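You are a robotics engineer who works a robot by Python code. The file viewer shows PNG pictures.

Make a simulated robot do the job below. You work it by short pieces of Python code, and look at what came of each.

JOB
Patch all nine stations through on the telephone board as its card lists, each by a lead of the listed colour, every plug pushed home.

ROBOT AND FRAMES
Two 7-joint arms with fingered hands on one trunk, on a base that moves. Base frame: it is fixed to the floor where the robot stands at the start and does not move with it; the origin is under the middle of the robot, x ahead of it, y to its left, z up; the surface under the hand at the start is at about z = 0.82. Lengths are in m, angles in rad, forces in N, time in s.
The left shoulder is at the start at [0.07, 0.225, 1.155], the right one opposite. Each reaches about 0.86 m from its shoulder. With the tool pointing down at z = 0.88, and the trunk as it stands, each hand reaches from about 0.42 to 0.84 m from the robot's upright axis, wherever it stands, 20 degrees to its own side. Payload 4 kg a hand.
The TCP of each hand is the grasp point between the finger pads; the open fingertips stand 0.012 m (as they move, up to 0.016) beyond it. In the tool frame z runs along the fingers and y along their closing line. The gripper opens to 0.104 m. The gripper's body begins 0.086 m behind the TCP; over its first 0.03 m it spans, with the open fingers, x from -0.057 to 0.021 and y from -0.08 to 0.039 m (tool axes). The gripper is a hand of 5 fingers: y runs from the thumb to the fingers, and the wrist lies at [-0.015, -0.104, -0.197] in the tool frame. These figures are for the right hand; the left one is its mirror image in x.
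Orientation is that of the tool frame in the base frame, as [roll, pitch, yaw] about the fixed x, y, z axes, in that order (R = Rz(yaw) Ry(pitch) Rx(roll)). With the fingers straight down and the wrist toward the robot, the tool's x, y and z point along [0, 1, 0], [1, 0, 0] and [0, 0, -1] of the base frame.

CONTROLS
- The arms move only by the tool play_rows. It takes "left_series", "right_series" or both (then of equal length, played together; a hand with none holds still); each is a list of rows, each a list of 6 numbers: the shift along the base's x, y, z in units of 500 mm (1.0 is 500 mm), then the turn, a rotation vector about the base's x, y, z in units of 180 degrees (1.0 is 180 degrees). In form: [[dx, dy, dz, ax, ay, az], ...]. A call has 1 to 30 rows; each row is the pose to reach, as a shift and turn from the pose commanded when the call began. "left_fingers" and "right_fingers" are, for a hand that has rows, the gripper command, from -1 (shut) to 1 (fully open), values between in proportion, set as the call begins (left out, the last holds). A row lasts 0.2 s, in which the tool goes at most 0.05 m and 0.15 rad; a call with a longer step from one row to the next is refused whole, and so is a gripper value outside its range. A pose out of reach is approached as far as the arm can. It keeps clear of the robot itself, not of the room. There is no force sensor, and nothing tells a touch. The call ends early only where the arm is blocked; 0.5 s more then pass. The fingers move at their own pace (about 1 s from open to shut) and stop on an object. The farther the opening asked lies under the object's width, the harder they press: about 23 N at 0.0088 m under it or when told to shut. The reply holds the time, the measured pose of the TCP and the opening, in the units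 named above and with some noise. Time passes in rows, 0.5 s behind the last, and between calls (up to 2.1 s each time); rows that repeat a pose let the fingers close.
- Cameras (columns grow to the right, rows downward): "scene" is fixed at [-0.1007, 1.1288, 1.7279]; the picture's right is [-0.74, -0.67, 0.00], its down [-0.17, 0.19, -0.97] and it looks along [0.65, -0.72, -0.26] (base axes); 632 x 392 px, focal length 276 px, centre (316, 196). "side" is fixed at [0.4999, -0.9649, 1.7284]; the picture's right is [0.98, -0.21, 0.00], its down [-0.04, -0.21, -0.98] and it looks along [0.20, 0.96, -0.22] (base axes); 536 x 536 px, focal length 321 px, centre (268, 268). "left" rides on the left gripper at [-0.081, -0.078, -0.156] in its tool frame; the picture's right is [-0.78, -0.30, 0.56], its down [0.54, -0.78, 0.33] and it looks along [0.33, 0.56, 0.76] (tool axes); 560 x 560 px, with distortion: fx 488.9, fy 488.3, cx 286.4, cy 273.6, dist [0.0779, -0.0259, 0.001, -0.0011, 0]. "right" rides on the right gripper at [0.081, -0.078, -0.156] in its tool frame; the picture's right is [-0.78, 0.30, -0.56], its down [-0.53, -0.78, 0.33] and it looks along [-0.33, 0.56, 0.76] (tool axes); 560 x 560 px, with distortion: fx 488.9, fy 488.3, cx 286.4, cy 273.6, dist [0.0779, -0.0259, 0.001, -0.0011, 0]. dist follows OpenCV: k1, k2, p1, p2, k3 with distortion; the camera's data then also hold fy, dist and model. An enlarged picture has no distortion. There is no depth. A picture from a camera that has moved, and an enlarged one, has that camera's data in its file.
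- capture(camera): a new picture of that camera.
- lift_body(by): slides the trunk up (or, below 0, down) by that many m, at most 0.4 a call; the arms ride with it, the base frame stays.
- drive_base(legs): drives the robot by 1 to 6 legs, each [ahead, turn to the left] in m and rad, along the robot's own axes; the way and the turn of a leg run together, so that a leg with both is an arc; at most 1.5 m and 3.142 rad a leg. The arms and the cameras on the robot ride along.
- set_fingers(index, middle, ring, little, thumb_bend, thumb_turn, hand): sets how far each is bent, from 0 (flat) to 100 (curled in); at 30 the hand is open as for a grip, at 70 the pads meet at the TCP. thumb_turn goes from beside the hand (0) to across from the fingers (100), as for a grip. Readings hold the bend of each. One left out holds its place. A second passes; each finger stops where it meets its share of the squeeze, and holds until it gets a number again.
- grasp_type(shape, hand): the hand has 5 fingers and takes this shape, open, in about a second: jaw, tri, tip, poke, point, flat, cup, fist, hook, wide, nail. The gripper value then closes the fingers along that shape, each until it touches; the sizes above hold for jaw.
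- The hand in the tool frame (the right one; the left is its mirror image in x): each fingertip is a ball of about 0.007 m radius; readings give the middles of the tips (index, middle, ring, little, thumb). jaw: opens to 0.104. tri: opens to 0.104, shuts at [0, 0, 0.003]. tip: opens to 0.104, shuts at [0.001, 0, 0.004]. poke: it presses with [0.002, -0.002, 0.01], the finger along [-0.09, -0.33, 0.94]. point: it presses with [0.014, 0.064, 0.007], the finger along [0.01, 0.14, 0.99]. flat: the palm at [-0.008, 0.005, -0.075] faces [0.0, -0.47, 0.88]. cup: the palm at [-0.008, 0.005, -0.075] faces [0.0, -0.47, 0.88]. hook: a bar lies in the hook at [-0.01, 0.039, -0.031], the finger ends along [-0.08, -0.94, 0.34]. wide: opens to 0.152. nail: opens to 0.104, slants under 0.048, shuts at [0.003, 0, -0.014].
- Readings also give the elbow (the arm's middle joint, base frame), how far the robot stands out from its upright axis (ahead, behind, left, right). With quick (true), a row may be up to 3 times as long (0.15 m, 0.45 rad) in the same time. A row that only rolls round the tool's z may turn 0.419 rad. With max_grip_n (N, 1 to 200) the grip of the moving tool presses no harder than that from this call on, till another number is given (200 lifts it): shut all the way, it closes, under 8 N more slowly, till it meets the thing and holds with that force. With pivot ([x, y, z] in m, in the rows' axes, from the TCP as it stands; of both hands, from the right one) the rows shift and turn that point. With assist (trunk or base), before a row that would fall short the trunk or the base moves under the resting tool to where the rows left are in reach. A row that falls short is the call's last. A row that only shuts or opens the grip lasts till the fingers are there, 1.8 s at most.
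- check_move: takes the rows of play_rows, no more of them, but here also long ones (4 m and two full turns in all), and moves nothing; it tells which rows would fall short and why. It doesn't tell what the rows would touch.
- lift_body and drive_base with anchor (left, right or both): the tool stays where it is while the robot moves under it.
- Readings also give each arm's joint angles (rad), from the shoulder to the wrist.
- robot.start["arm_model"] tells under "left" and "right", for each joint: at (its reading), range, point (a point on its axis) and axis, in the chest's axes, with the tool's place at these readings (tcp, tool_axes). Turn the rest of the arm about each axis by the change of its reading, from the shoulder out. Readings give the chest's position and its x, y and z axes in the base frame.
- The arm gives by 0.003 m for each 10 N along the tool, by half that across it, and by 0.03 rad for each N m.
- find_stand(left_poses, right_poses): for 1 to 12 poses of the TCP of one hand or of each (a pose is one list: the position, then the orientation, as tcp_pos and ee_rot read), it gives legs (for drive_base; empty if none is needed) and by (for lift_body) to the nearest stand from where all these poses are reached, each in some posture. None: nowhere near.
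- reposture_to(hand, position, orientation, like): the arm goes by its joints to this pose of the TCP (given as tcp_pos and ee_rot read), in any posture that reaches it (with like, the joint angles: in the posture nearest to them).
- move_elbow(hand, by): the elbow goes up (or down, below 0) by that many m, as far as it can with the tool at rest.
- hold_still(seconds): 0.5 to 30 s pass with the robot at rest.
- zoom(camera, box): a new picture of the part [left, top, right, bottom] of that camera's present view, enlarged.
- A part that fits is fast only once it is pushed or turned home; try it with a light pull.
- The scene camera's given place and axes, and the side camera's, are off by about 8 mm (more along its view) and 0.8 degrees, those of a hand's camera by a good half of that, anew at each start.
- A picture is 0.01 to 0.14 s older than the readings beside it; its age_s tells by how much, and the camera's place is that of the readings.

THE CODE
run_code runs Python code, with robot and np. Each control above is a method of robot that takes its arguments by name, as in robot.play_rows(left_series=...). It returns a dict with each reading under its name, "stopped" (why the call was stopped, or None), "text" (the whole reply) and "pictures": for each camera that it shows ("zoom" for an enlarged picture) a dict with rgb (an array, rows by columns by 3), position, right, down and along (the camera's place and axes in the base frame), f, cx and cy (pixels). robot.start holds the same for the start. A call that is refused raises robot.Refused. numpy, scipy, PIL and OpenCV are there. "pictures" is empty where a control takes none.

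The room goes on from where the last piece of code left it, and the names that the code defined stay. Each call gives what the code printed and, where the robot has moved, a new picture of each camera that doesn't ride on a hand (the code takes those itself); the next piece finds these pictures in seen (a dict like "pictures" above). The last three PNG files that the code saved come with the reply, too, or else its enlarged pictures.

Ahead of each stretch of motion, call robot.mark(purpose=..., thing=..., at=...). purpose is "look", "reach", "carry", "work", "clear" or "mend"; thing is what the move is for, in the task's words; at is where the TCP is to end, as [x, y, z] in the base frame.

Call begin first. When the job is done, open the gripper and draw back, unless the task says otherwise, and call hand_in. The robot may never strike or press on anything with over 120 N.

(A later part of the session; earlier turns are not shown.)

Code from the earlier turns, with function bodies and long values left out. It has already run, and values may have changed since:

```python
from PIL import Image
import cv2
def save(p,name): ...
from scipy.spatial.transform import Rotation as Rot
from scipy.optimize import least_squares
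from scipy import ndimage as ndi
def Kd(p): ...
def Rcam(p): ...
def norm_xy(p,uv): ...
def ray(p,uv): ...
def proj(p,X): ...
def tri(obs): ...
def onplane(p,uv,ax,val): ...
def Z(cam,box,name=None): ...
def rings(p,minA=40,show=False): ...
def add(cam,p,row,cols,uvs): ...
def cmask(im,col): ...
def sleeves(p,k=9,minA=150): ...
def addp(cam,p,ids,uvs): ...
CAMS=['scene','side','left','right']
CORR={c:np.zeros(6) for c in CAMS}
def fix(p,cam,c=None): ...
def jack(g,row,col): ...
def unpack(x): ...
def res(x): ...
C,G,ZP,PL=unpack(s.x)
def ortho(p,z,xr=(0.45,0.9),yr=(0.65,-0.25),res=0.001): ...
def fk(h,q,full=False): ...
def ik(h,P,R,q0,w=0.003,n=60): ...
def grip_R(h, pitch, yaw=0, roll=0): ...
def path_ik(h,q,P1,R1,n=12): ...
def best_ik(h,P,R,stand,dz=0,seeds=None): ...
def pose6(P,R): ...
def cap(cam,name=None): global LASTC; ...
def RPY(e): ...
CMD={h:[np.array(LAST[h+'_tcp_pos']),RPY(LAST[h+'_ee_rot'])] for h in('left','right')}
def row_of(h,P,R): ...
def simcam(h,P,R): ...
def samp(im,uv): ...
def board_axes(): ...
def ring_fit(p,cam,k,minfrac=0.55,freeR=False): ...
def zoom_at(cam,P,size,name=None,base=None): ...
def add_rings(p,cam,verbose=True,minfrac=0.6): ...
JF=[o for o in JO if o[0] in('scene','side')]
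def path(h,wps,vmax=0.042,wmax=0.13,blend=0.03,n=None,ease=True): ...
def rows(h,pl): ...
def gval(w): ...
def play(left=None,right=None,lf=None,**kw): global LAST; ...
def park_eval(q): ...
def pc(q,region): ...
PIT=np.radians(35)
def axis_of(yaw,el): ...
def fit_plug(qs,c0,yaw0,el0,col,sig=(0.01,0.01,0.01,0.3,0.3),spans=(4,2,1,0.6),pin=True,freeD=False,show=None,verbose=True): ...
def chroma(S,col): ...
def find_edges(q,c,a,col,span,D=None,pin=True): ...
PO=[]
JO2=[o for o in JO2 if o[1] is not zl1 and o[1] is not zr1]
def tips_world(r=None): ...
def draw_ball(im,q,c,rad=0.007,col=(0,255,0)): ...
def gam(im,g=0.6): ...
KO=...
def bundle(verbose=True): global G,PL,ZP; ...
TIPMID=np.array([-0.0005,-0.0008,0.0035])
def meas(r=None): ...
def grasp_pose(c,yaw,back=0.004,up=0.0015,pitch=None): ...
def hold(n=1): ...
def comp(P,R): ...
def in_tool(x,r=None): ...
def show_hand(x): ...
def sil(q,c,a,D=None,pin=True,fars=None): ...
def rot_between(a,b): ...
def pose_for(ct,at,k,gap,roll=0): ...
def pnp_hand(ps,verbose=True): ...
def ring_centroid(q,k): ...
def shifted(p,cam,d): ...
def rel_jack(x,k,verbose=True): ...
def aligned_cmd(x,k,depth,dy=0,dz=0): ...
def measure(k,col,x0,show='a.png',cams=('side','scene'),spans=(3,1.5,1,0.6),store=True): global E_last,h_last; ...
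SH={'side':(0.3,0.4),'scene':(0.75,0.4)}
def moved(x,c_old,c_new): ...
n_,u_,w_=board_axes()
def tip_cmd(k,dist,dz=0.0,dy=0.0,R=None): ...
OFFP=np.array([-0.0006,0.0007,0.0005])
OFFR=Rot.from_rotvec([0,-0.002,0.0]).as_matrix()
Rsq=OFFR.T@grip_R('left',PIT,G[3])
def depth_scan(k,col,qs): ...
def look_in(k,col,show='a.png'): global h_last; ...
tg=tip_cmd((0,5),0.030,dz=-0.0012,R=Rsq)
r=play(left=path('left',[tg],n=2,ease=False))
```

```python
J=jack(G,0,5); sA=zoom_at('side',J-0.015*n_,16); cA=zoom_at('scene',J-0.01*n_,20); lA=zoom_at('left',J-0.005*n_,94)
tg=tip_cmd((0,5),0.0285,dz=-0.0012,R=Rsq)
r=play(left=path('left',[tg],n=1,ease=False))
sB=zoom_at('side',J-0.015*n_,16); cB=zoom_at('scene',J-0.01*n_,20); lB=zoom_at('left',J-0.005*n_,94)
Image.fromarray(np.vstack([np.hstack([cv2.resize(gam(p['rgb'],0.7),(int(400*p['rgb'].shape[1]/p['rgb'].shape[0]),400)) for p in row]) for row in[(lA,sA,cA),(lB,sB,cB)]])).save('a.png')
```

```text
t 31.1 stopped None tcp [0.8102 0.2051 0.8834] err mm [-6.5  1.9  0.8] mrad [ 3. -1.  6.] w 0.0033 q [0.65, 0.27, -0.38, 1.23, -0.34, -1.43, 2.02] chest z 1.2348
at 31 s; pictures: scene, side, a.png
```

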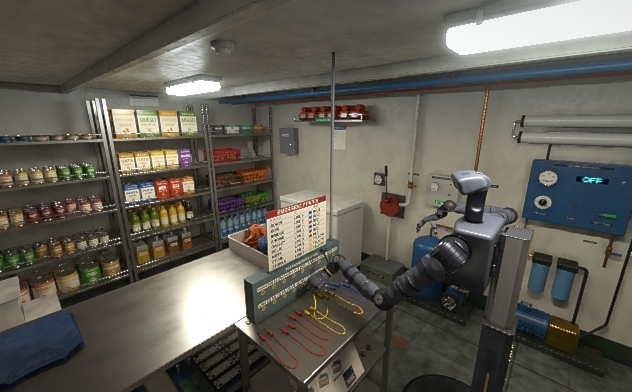

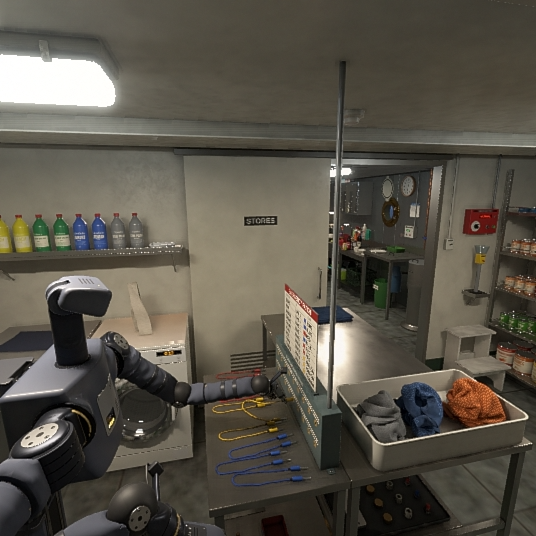

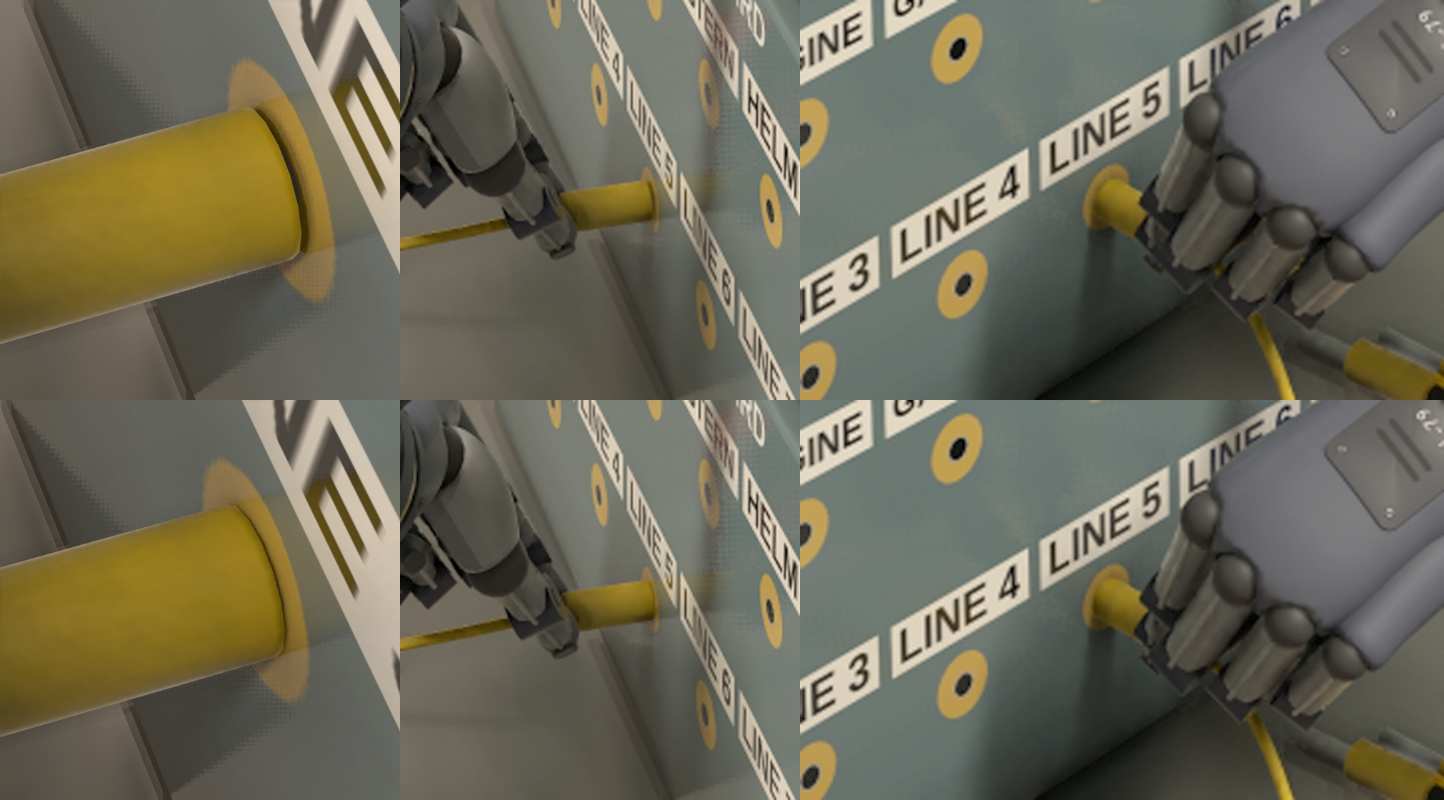

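```python
def overview(cx=0.70,cy=0.2,sz=(110,120)):
    a=zoom_at('side',[cx,cy,0.86],sz[0],'a.png',robot.start['pictures']['side']); b=zoom_at('scene',[cx,cy,0.86],sz[1],'b.png',robot.start['pictures']['scene']); return a,b
overview(); cap('left','c.png');
```

```text
at 31 s; pictures: a.png, b.png, c.png
```

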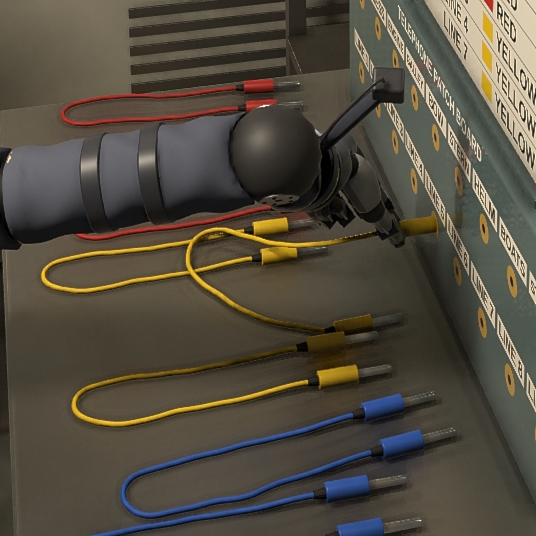

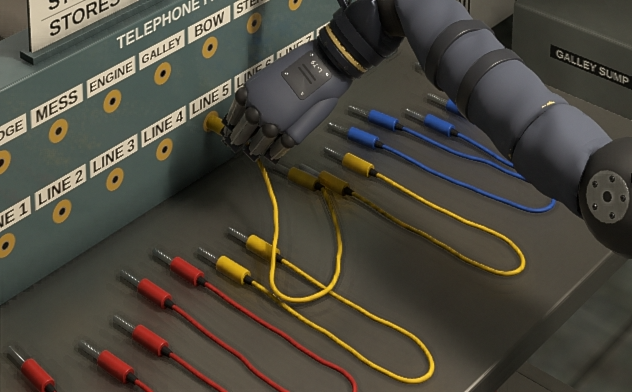

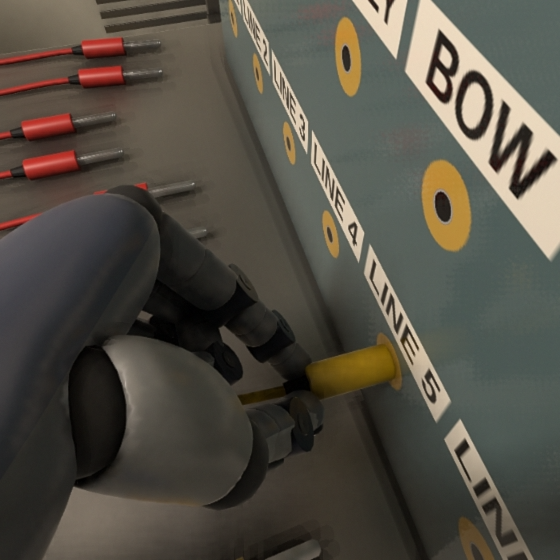

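```python
oa,ob=overview(); qa=fix(oa,'side'); qb=fix(ob,'scene')
from scipy.interpolate import splprep,splev
def dens(pts,n=400):
    t,_=splprep(np.array(pts,float).T,s=0,k=3); return np.array(splev(np.linspace(0,1,n),t)).T
A=dens([(378,234),(345,240),(310,245),(270,242),(240,233),(222,230),(200,237),(189,256),(192,274),(210,291),(245,310),(285,324),(325,330)])
B=dens([(262,163),(270,190),(274,220),(272,255),(273,280),(282,296),(300,301),(322,293),(335,272),(339,240),(337,212),(325,190)])
RA=np.array([ray(qa,u)[1] for u in A]); RB=np.array([ray(qb,u)[1] for u in B]); b=qb['position']-qa['position']
Cr=np.cross(RA[:,None],RB[None]); Dm=np.abs((Cr@b)/np.linalg.norm(Cr,axis=2))
acc=np.full(Dm.shape,1e9); acc[0]=Dm[0]
for i in range(1,len(A)): acc[i]=Dm[i]+ndi.minimum_filter1d(acc[i-1],7,origin=3,mode='nearest')
j=acc[-1].argmin(); js=[j]
for i in range(len(A)-1,0,-1): lo=max(0,j-6); j=lo+acc[i-1,lo:j+1].argmin(); js.append(j)
js=js[::-1]; X=np.array([tri([(qa,A[i]),(qb,B[js[i]])])[0] for i in range(0,400,16)]+[tri([(qa,A[-1]),(qb,B[js[-1]])])[0]]); print(X); print(np.linalg.norm(np.diff(X,axis=0),axis=1).sum())
```

```text
[[0.7866 0.2034 0.8701]
 [0.7782 0.2067 0.8712]
 [0.7699 0.2098 0.8721]
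 [0.7591 0.2153 0.8685]
 [0.7473 0.2226 0.8629]
 [0.7357 0.231  0.8578]
 [0.7241 0.2407 0.8532]
 [0.7128 0.2525 0.8485]
 [0.7019 0.2657 0.8446]
 [0.6911 0.279  0.8418]
 [0.6798 0.2913 0.8391]
 [0.6673 0.3005 0.8357]
 [0.6541 0.3023 0.8316]
 [0.6431 0.2932 0.8286]
 [0.6369 0.2753 0.8271]
 [0.6387 0.258  0.8252]
 [0.6457 0.2506 0.8177]
 [0.6539 0.23   0.8224]
 [0.6632 0.216  0.8238]
 [0.6729 0.2037 0.8248]
 [0.6827 0.1921 0.8259]
 [0.693  0.1809 0.8277]
 [0.7035 0.1715 0.8288]
 [0.7147 0.1636 0.8298]
 [0.7261 0.1579 0.8299]
 [0.7357 0.1538 0.8288]]
0.3759753098137248
at 31 s; pictures: a.png, b.png
```

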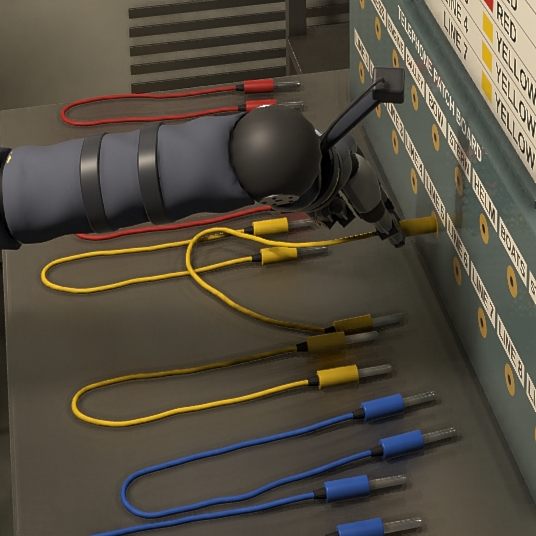

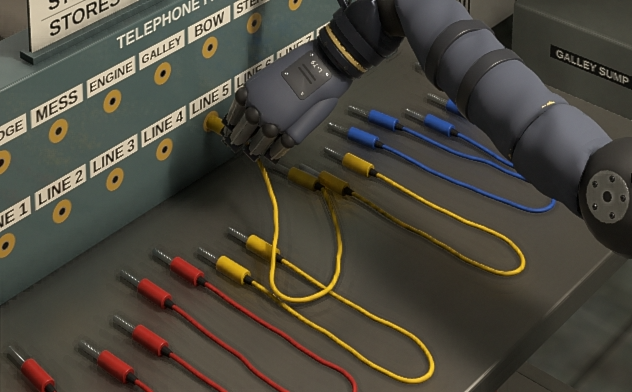

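```python
import inspect
src_note='E priors follow the reading noise'
def bundle(verbose=True):
    global G,ZP,PL
    obs=JF+JO2; keys={}; key=lambda cam,p:(cam,)+tuple(np.round(p['position'],4))
    for cam,p,k,uv in obs:
        if cam in('left','right'): keys.setdefault(key(cam,p),len(keys))
    nk=len(keys); groups={}; pg={}
    for cam,p,k,uv in obs: groups.setdefault(id(p),[cam,p,[],[]]); groups[id(p)][2].append(k); groups[id(p)][3].append(uv)
    for cam,p,i,uv in PO: pg.setdefault(id(p),[cam,p,[],[]]); pg[id(p)][2].append(i); pg[id(p)][3].append(uv)
    def res(x):
        C,g,zp,P=unpack(x); E=x[67:].reshape(-1,6); r=[]
        cc=lambda cam,p:C[cam]+(E[keys[key(cam,p)]] if key(cam,p) in keys else 0)
        for cam,p,ks,uvs in groups.values():
            r.append(((proj(fix(p,cam,cc(cam,p)),[jack(g,*k) for k in ks])-np.array(uvs))/0.35).ravel())
        for cam,p,ids,uvs in pg.values():
            r.append(((proj(fix(p,cam,cc(cam,p)),np.c_[P[ids],np.full(len(ids),zp)])-np.array(uvs))/1.0).ravel())
        for cam,p,X,uv,sg in KO: r.append((proj(fix(p,cam,cc(cam,p) if cam!='left' else C[cam]),X)[0]-uv)/sg)
        for c in CAMS:
            s=1 if c in('scene','side') else 0.55
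            r+= [C[c][:3]/(s*0.009),C[c][3:]/(s*np.array([0.005,0.005,0.010]))]
        r.append((E/np.array([2e-3]*3+[6e-4]*3)).ravel()); r.append([(zp-0.829)/0.0005])
        return np.concatenate(r)
    x0=np.r_[np.concatenate([CORR[c] for c in CAMS]),G,ZP,PL.ravel(),np.zeros(6*nk)]
    s=least_squares(res,x0,x_scale=0.01,loss='soft_l1',max_nfev=25); C,G,ZP,PL=unpack(s.x); CORR.update(C)
    sd=np.sqrt(np.diag(np.linalg.inv(s.jac.T@s.jac)))
    if verbose: print('cost',s.cost,len(s.fun),'max',np.abs(s.fun).max()); print(C); print('G',np.round(G,5).tolist(),sd[24:30],'ZP',ZP,sd[30]); print(np.round(s.x[67:].reshape(-1,6)*1000,2))
bundle()
n_,u_,w_=board_axes()
for cam,sz in(('side',40),('scene',44)):
    o=[]
    for k in[(0,2),(1,2),(0,8),(1,8),(1,7)]:
        p=zoom_at(cam,jack(G,*k),sz,None,robot.start['pictures'][cam]); o.append(ring_centroid(fix(p,cam),k))
    print(cam,np.round(o,2).tolist())
def find_plug(c0,yaw0,col,cams=('side','scene'),show='a.png',spans=(4,2,1,0.6),zsig=0.0003):
    qs=[]
    for cam in cams:
        if cam=='left': qs.append(fix(zoom_at('left',np.array(c0)+0.012*axis_of(yaw0,0),240),'left'))
        else: qs.append(shifted(zoom_at(cam,c0,40 if cam=='side' else 44,None,robot.start['pictures'][cam]),cam,SH[cam]))
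    return fit_plug(qs,np.array(c0,float),yaw0,0,col,sig=(0.01,0.01,zsig,0.3,0.01),show=show,spans=spans)
xp=find_plug(np.r_[PL[5],ZP],0,'r',cams=('scene',)); print(PL[5])
```

```text
cost 28.10090325635437 313 max 2.483660719909949
{'scene': array([ 0.0023, -0.0054, -0.0001, -0.0038, -0.0017, -0.002 ]), 'side': array([-0.0016, -0.0052,  0.0059, -0.0003, -0.0002, -0.0129]), 'left': array([ 0.0029, -0.0029, -0.0048, -0.0001, -0.0035,  0.0091]), 'right': array([ 0.0048,  0.0009,  0.0075,  0.0013,  0.0005, -0.0069])}
G [0.84743, 0.20313, 0.88161, 0.00999, 0.06599, 0.08483] [0.0005 0.0007 0.0005 0.0022 0.0001 0.0002] ZP 0.8290917285444808 0.0004610958694232396
[[ 0.7  -2.63 -2.97 -0.1  -0.49  0.05]
 [ 0.59  0.14  0.72  0.06  0.03 -0.05]
 [-0.39  0.41  0.92  0.28  0.49  0.25]
 [-0.38 -1.49 -0.03 -0.66 -1.07  0.04]
 [ 0.89  0.5   0.34 -0.12  0.49 -0.65]
 [ 0.79  0.43  0.09 -0.11 -0.65  0.3 ]]
side [[2.2, 13.87], [0.11, 0.5], [0.52, 0.46], [0.51, 0.14], [0.5, 0.36]]
scene [[0.84, 0.55], [1.14, 0.31], [nan, nan], [5.82, -6.16], [1.1, 0.21]]
plug [0.7483 0.3345 0.8291] yaw 0.010 el -0.002 sd mm [0.29 0.27 0.3 ] [0.007 0.006] n [58] inl 53 
[0.7482 0.3344]
at 31 s; pictures: a.png
```

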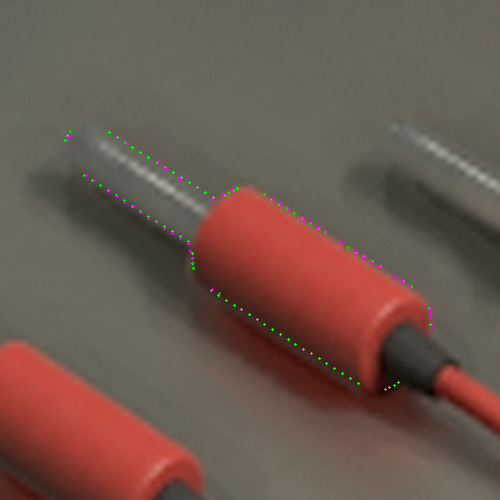

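```python
SH={'side':(0.45,0.35),'scene':(1.0,0.35)}
OFFP=np.array([-0.0012,0.0007,0.0005])
ZG=0.8312   # commanded height at which the fingertips just meet the table
def grasp_cmd(x,back=0.006,side=0.0,yaw=None):
    yaw=x[3] if yaw is None else yaw
    P,R=grasp_pose([x[0],x[1],ZP],yaw,back=back,up=0); P=P+side*np.array([-np.sin(yaw),np.cos(yaw),0]); P,R=comp(P,R); P[2]=ZG; return P,R
def up(c,d): return (c[0]+np.array(d,float),c[1])
def check_between(x,col,show='a.png'):
    global h_last
    h_last=cap('left'); p=zoom_at('left',x[:3]+0.008*axis_of(x[3],0),300,None,h_last); q=fix(p,'left')
    xh=fit_plug([q],np.r_[x[:2],ZP],x[3],0,col,sig=(0.01,0.01,0.003,0.3,0.005),verbose=False,show=None); show_hand(xh)
    Image.fromarray(np.hstack([gam(h_last['rgb'],0.7),gam(p['rgb'],0.7)])).save(show); return xh
g=grasp_cmd(xp,side=0.001); c=tuple(CMD['left'])
robot.mark(purpose='clear',thing='yellow plug in LINE 5',at=(c[0]+[-0.025,0,0.028]).tolist())
pl=path('left',[up(c,[-0.012,0,0.002]),up(c,[-0.03,0.005,0.032]),up(g,[-0.004,0,0.06]),g],blend=0.015,vmax=0.036)
print(len(pl)); 
r=play(left=pl[:3],lf=gval(0.022))
robot.mark(purpose='reach',thing='red lead for HELM, first plug',at=g[0].tolist())
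r=play(left=pl[3:]); print(tips_world()[[0,4]])
xh=check_between(xp,'r'); zoom_at('scene',[0.72,0.25,0.86],110,'b.png');
```

```text
8
t 32.3 stopped None tcp [0.7712 0.249  0.9054] err mm [ 0.2  0.4 -1.8] mrad [-0. -2. -1.] w 0.0249 q [0.53, 0.4, -0.31, 1.48, -0.26, -1.5, 1.94] chest z 1.2315
t 33.8 stopped None tcp [0.7396 0.337  0.8321] err mm [-1.5  1.5  0.9] mrad [-0. -8.  2.] w 0.0254 q [0.38, 0.5, -0.2, 1.36, -0.2, -1.21, 1.97] chest z 1.2352
[[0.7407 0.3549 0.8296]
 [0.7422 0.3182 0.831 ]]
in hand (fwd,left,up mm from TCP) [ 8.54 -2.47 -4.7 ] axis [ 1.    -0.003 -0.021] tipmid [ 1.8 -0.5 -1.8]
at 34 s; pictures: scene, side, a.png, b.png
```

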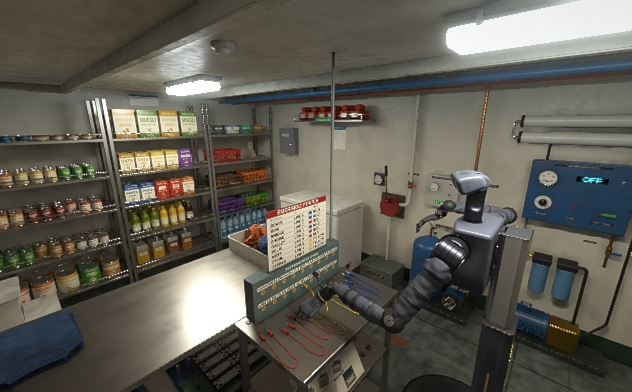

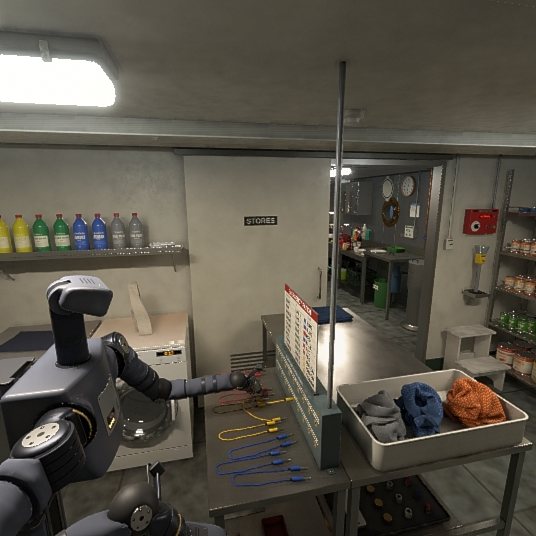

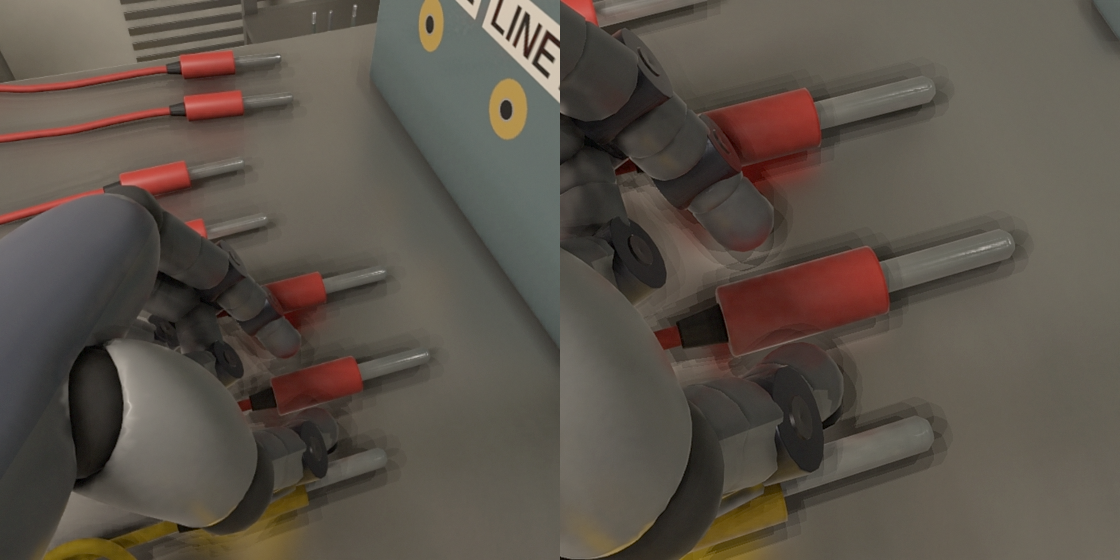

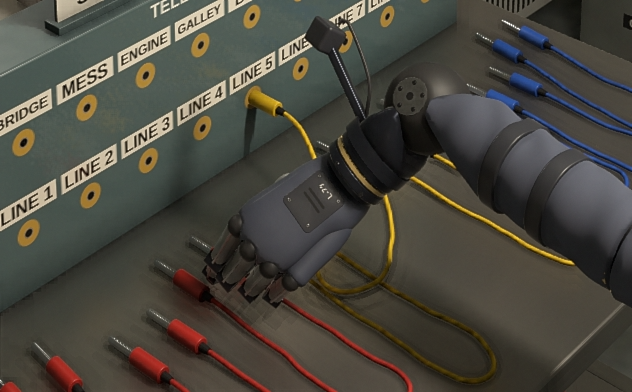

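```python
def close_on(x,col,force=8):
    r=play(left=hold(1),lf=-1,max_grip_n=force); print(r['left_fingertips'][0],r['left_fingertips'][4])
    return check_between(x,col)
xh=close_on(xp,'r')
```

```text
t 34.5 stopped None tcp [0.74   0.3373 0.8316] err mm [-1.1  1.8  0.4] mrad [-0. -5.  3.] w 0.0197 q [0.37, 0.5, -0.2, 1.36, -0.2, -1.22, 1.97] chest z 1.2352
[-0.0024, 0.0119, 0.0023] [-0.0014, -0.0124, 0.0014]
in hand (fwd,left,up mm from TCP) [ 7.85 -1.41 -2.35] axis [ 0.999 -0.026 -0.025] tipmid [ 2.6 -0.2 -0.4]
at 35 s; pictures: scene, side, a.png
```

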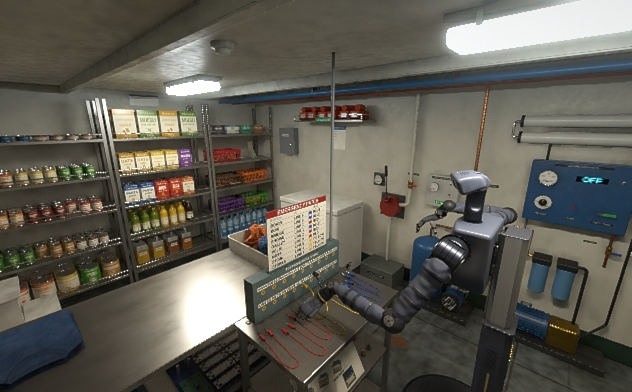

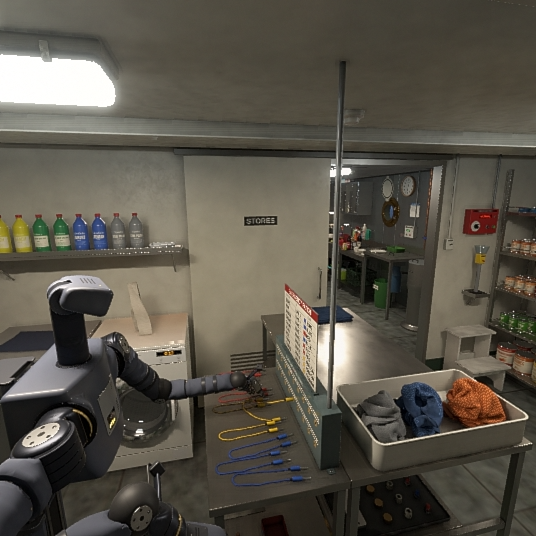

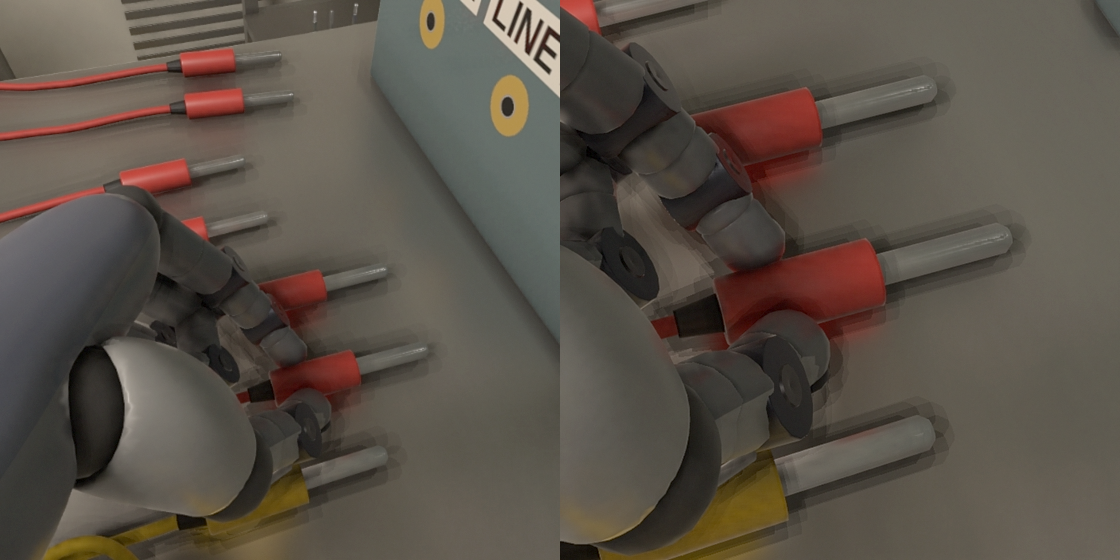

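```python
def held(x0,col,show='a.png',cams=('side',)):
    global h_last
    h_last=cap('left'); a=axis_of(*x0[3:5]); qs=[fix(zoom_at('left',x0[:3]+0.015*a,250,None,h_last),'left')]
    xh=fit_plug(qs,x0[:3],x0[3],x0[4],col,show=show,sig=(0.01,0.01,0.005,0.3,0.1)); show_hand(xh); return xh
robot.mark(purpose='carry',thing='red lead, plug for HELM',at=[0.785,0.071,0.969])
old=list(CMD['left']); r=play(left=path('left',[up(old,[0,0,0.03])],n=3)); print(r['left_fingertips'][0],r['left_fingertips'][4])
xh=held(moved(xh,old,CMD['left']),'r')
```

```text
t 35.5 stopped None tcp [0.7406 0.3364 0.8627] err mm [-0.5  0.9  1.5] mrad [-0. -5.  3.] w 0.0159 q [0.39, 0.53, -0.2, 1.44, -0.16, -1.29, 1.94] chest z 1.236
[-0.0001, 0.0127, 0.0032] [-0.0003, -0.0115, 0.0028]
plug [0.7488 0.3371 0.857 ] yaw -0.030 el -0.021 sd mm [0.06 0.1  0.24] [0.002 0.005] n [74] inl 67 
in hand (fwd,left,up mm from TCP) [ 8.24  0.59 -5.7 ] axis [ 0.999 -0.044 -0.024] tipmid [ 1.9  0.6 -2.3]
at 36 s; pictures: scene, side, a.png
```

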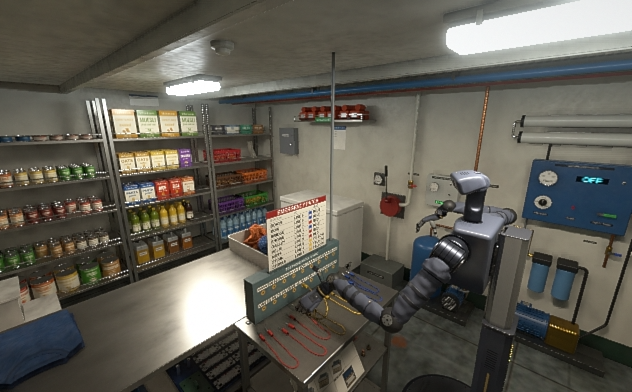

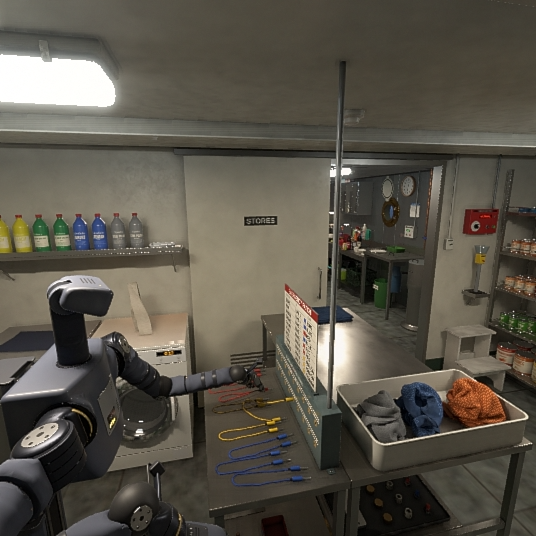

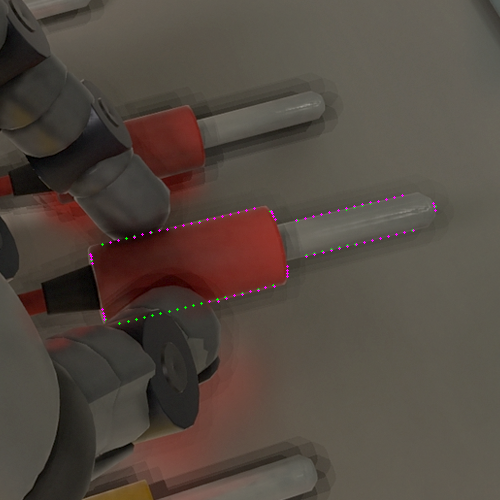

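```python
def predict(CT,AT):
    P=CMD['left'][0]+OFFP; R=OFFR@CMD['left'][1]; a=R@AT; return np.r_[P+R@CT,np.arctan2(a[1],a[0]),np.arcsin(a[2])]
def safe_play(pl,**kw):
    t=robot.check_move(left_series=rows('left',pl))['text'].split('\n')[0]
    assert t.startswith('every row'),t
    return play(left=pl,**kw)
CT,AT=in_tool(xh); k=(1,7)
Pi,Ri=pose_for(CT,AT,k,0.007); ci=comp(Pi,Ri); c=tuple(CMD['left'])
pl=path('left',[up(c,[0.0,-0.01,0.11]),(np.array([0.75,0.21,1.03]),ci[1]),up(ci,[-0.015,0.01,0.008]),ci],blend=0.03,vmax=0.038); print(len(pl))
r=safe_play(pl)
x=measure(k,'r',predict(CT,AT),show='c.png'); show_hand(x); overview(0.70,0.22);
```

```text
12
t 38.4 stopped None tcp [0.7867 0.0687 0.9704] err mm [-1.9 -0.2 -1.1] mrad [-1.  3.  0.] w 0.0146 q [0.75, 0.1, -0.55, 1.42, -0.43, -1.83, 2.09] chest z 1.2356
pnp [(0, 6), (1, 7), (1, 5), (1, 6), (1, 4), (1, 5), (1, 8)] [ 0.3  0.7  0.9 -0.7  0.4  0.1] res px 0.4
plug [0.7961 0.0689 0.9671] yaw 0.010 el 0.113 sd mm [0.04 0.04 0.07] [0.002 0.002] n [72, 47, 42] inl 125 
tip rel jack mm (in,left,up) [-6.96 -1.77  5.89] yaw -0.000 el 0.113
in hand (fwd,left,up mm from TCP) [ 9.33 -0.35 -3.45] axis [ 0.995 -0.044  0.094] tipmid [ 1.6  0.4 -1.9]
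at 40 s; pictures: scene, side, c.png, a.png, b.png
```

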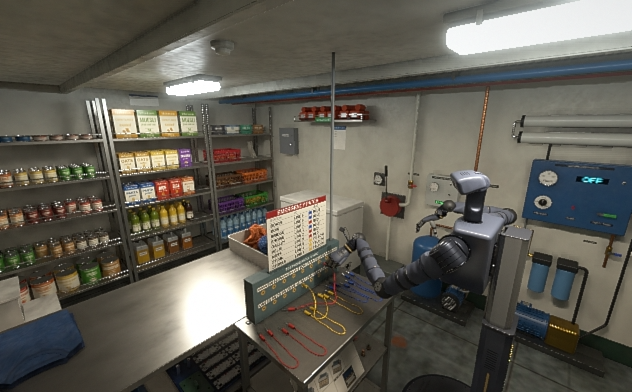

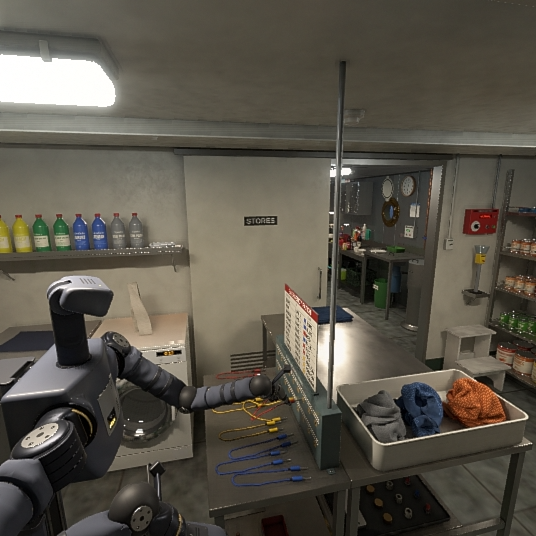

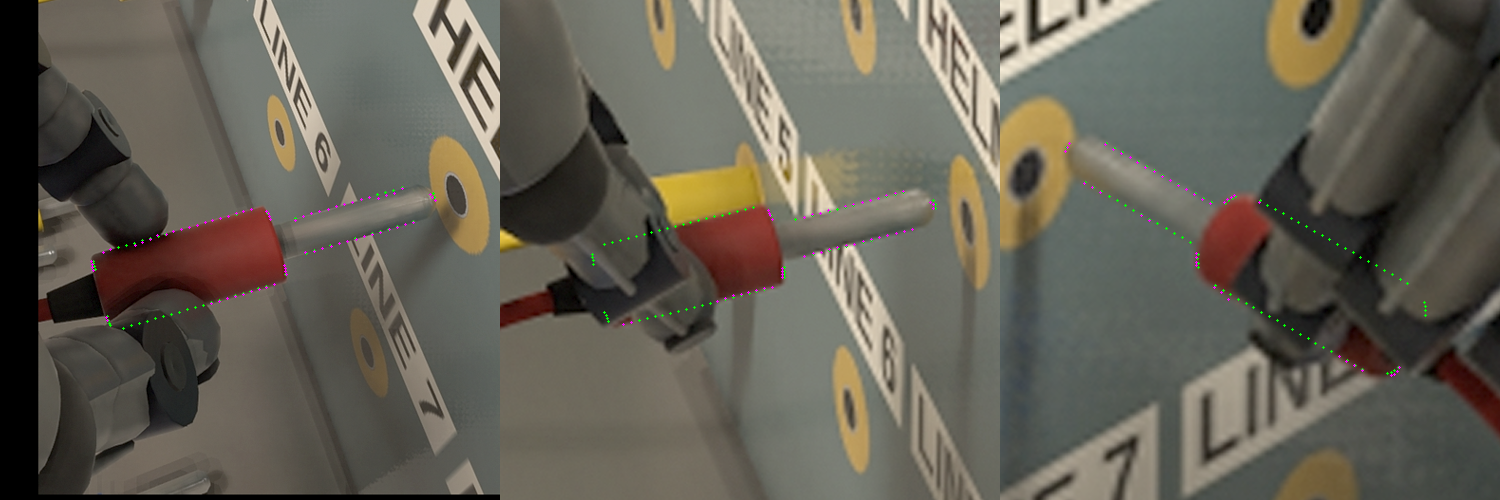

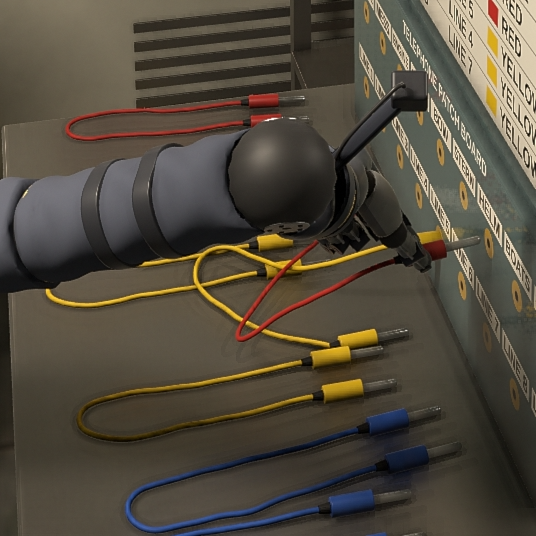

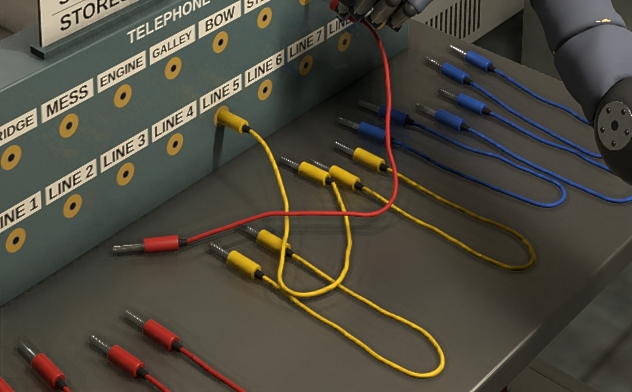

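```python
robot.mark(purpose='work',thing='red plug into HELM',at=(jack(G,*k)+[-0.036,0,0.003]).tolist())
old=list(CMD['left']); tg=aligned_cmd(x,k,-0.0025)
r=play(left=path('left',[tg],n=2))
x=measure(k,'r',moved(x,old,CMD['left'])); show_hand(x)
```

```text
t 40.5 stopped None tcp [0.7932 0.0709 0.9725] err mm [-0.2  0.2  0.8] mrad [-1.  3. -4.] w 0.0146 q [0.82, 0.07, -0.53, 1.32, -0.39, -1.87, 2.01] chest z 1.2356
pnp [(1, 7), (1, 6), (1, 5), (1, 8)] [ 0.4 -0.7  2.4 -0.4  0.6  0.5] res px 0.5
plug [0.8006 0.0709 0.967 ] yaw 0.005 el 0.019 sd mm [0.03 0.03 0.05] [0.001 0.002] n [74, 51, 46] inl 141 
tip rel jack mm (in,left,up) [-2.14 -0.04  1.44] yaw -0.005 el 0.019
in hand (fwd,left,up mm from TCP) [ 7.89 -0.42 -4.78] axis [ 0.992 -0.045  0.114] tipmid [ 1.6  0.4 -1.9]
at 40 s; pictures: scene, side, a.png
```

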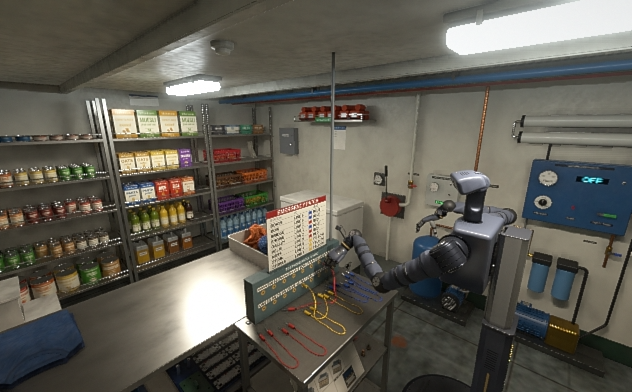

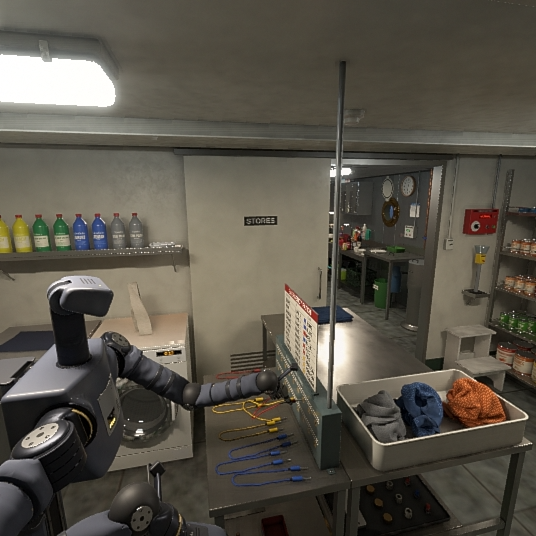

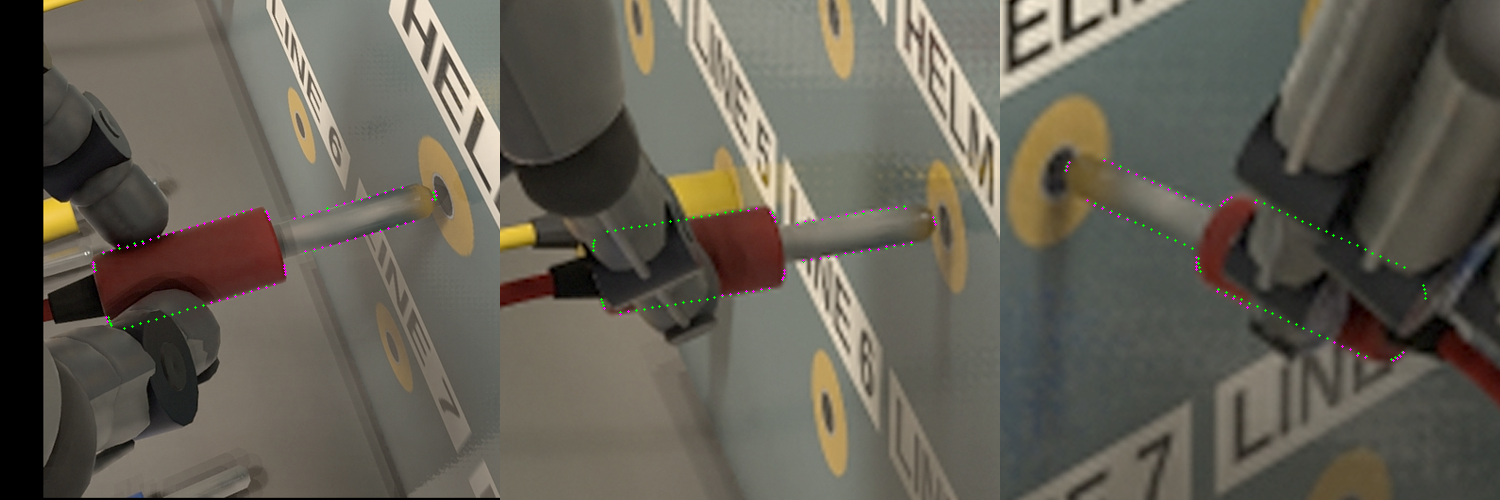

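```python
def insert(x,k,creep=0.0,depth=0.017):
    x=x.copy(); x[4]+=creep; x[2]+=creep*0.006
    a=aligned_cmd(x,k,-0.0015); b=(a[0]+n_*(depth+0.0015),a[1])
    pl=[a]+[(a[0]+(b[0]-a[0])*s,a[1]) for s in(0.2,0.45,0.75,1)]
    return play(left=pl)
r=insert(x,k,creep=0.01); print(r['left_fingertips'][0],r['left_fingertips'][4])
qs=look_in(k,'r')
```

```text
t 41.9 stopped None tcp [0.8116 0.0707 0.9725] err mm [-1.1  0.1  1.1] mrad [-0. -0.  2.] w 0.013 q [0.88, 0.04, -0.52, 1.19, -0.38, -1.83, 2.01] chest z 1.2357
[-0.0007, 0.0112, 0.0031] [-0.0008, -0.01, 0.0028]
left [(np.float64(49.7), np.float64(18.5))]; side [(np.float64(74.2), np.float64(42.0)), (np.float64(28.2), np.float64(20.5)), (np.float64(4.7), np.float64(-0.0))]; scene [(np.float64(74.2), np.float64(63.7)), (np.float64(59.0), np.float64(38.5)), (np.float64(24.2), np.float64(20.0)), (np.float64(11.2), np.float64(-0.0))];
at 42 s; pictures: scene, side, a.png
```

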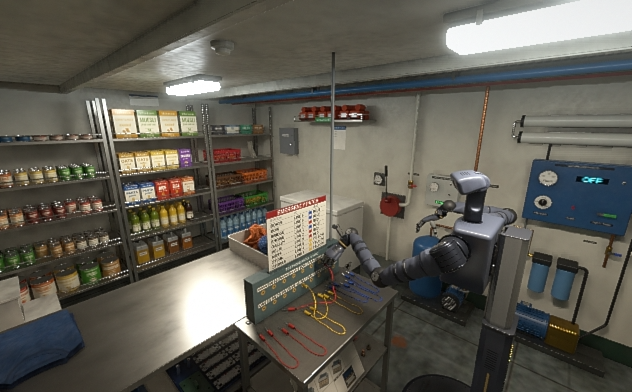

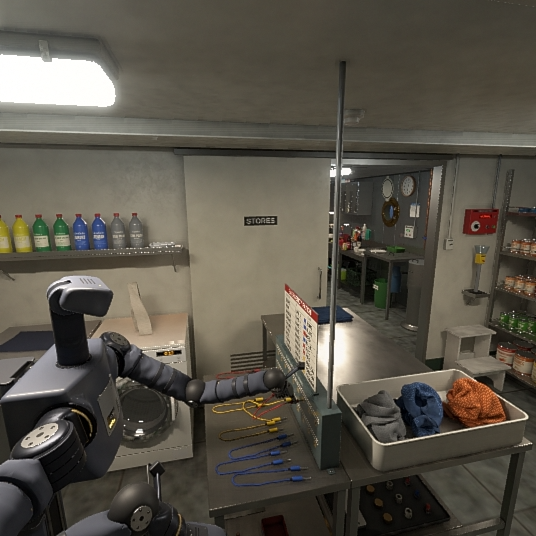

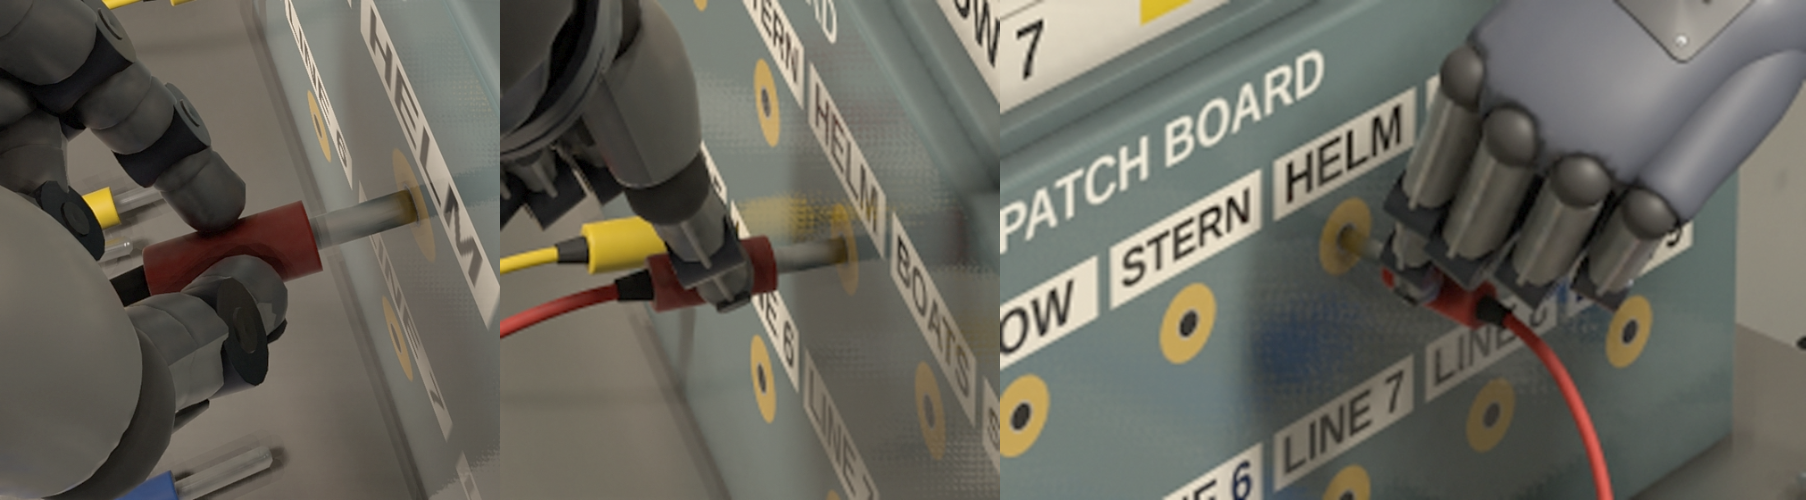

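```python
def behind(k,front,roll=0,pitch=None):
    global Rsq
    Rsq=OFFR.T@grip_R('left',pitch or PIT,G[3],roll)
    tg=tip_cmd(k,front+0.032+0.0065,dz=-0.0012,R=Rsq)
    return play(left=hold(1)+path('left',[tg],n=2),lf=gval(0.021))
def press(k,dist=0.028,n=5):
    tg=tip_cmd(k,dist,dz=-0.0012,R=Rsq); c=CMD['left'][0]
    ss=np.array([0.28,0.55,0.78,0.92,1.0]) if n==5 else np.linspace(0,1,n+1)[1:]
    return play(left=hold(1)+[(c+(tg[0]-c)*s,tg[1]) for s in ss],lf=gval(0.005),max_grip_n=16)
r=behind(k,0.0195,pitch=np.radians(33)); print(tips_world()[[0,4]]-jack(G,*k))
qs=look_in(k,'r')
```

```text
t 43.6 stopped None tcp [0.7877 0.0716 0.9676] err mm [-1.9  1.   0.2] mrad [-1. -0.  1.] w 0.0212 q [0.76, 0.1, -0.53, 1.41, -0.4, -1.82, 2.01] chest z 1.2357
[[-0.0591  0.019  -0.0016]
 [-0.0585 -0.0177 -0.0011]]
left [(np.float64(74.2), np.float64(60.7)), (np.float64(52.0), np.float64(20.0)), (np.float64(5.5), np.float64(-0.0))]; side [(np.float64(55.7), np.float64(20.5)), (np.float64(5.0), np.float64(-0.0))]; scene [(np.float64(42.7), np.float64(20.2)), (np.float64(11.7), np.float64(-0.0))];
at 44 s; pictures: scene, side, a.png
```

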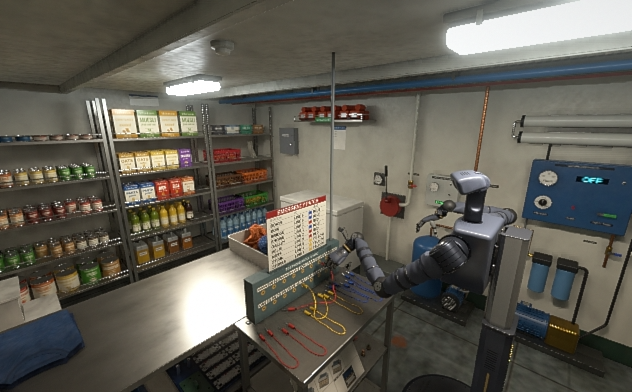

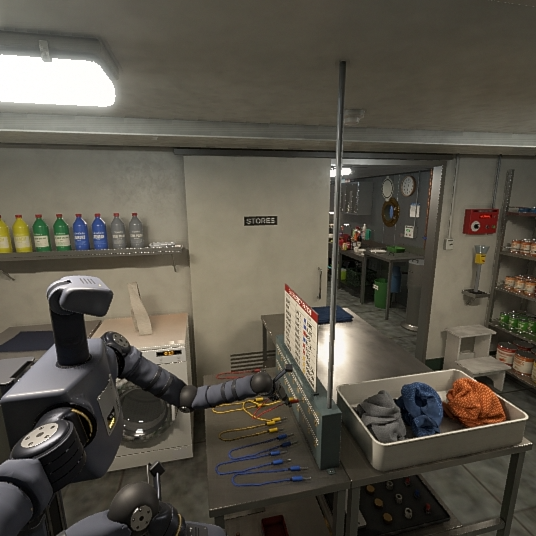

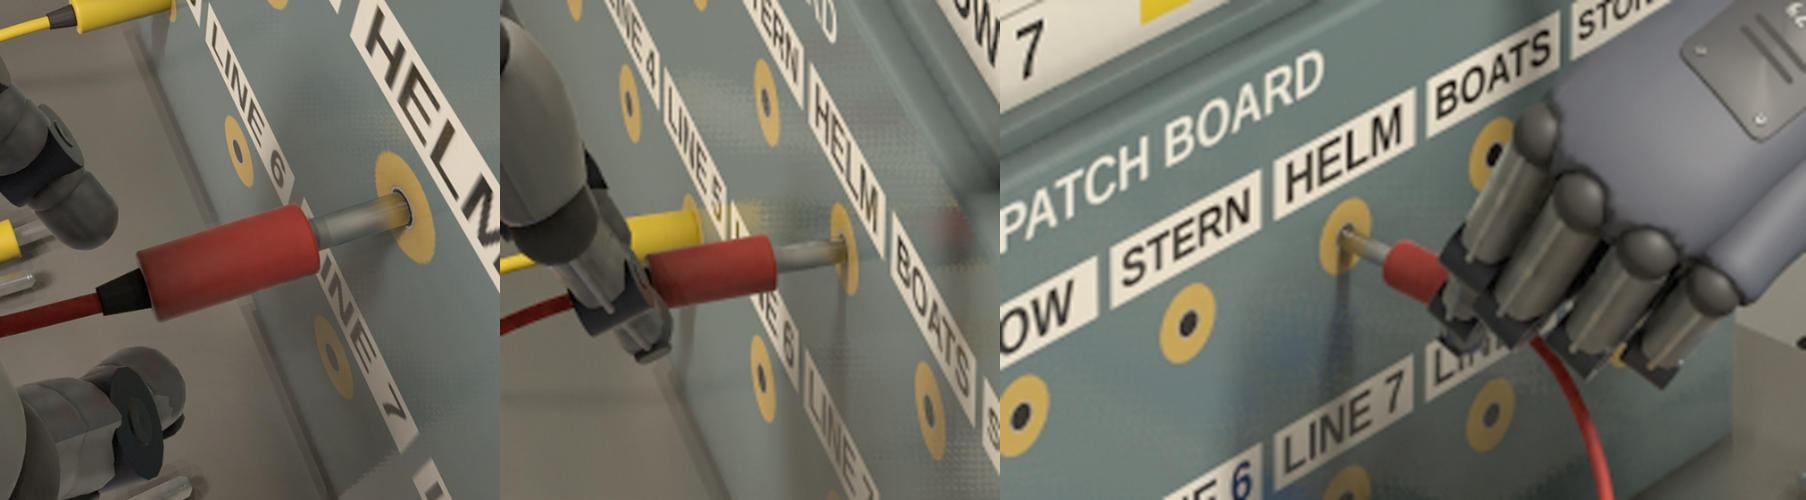

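```python
def home_view(k,show='b.png'):
    J=jack(G,*k); ps=[zoom_at('left',J-0.012*n_,130),zoom_at('side',J-0.015*n_,30,None,robot.start['pictures']['side']),zoom_at('scene',J-0.01*n_,30,None,robot.start['pictures']['scene'])]
    Image.fromarray(np.hstack([cv2.resize(gam(p['rgb'],0.7),(int(450*p['rgb'].shape[1]/p['rgb'].shape[0]),450)) for p in ps])).save(show)
r=press(k); print(tips_world()[[0,4]]-jack(G,*k))
home_view(k,'a.png')
```

```text
t 45.9 stopped None tcp [0.8136 0.071  0.9699] err mm [-6.   0.1  2.5] mrad [-2.  5.  8.] w 0.0066 q [0.83, 0.08, -0.53, 1.26, -0.38, -1.76, 2.04] chest z 1.235
[[-0.0328  0.0091  0.0001]
 [-0.0359 -0.0087  0.0008]]
at 46 s; pictures: scene, side, a.png
```

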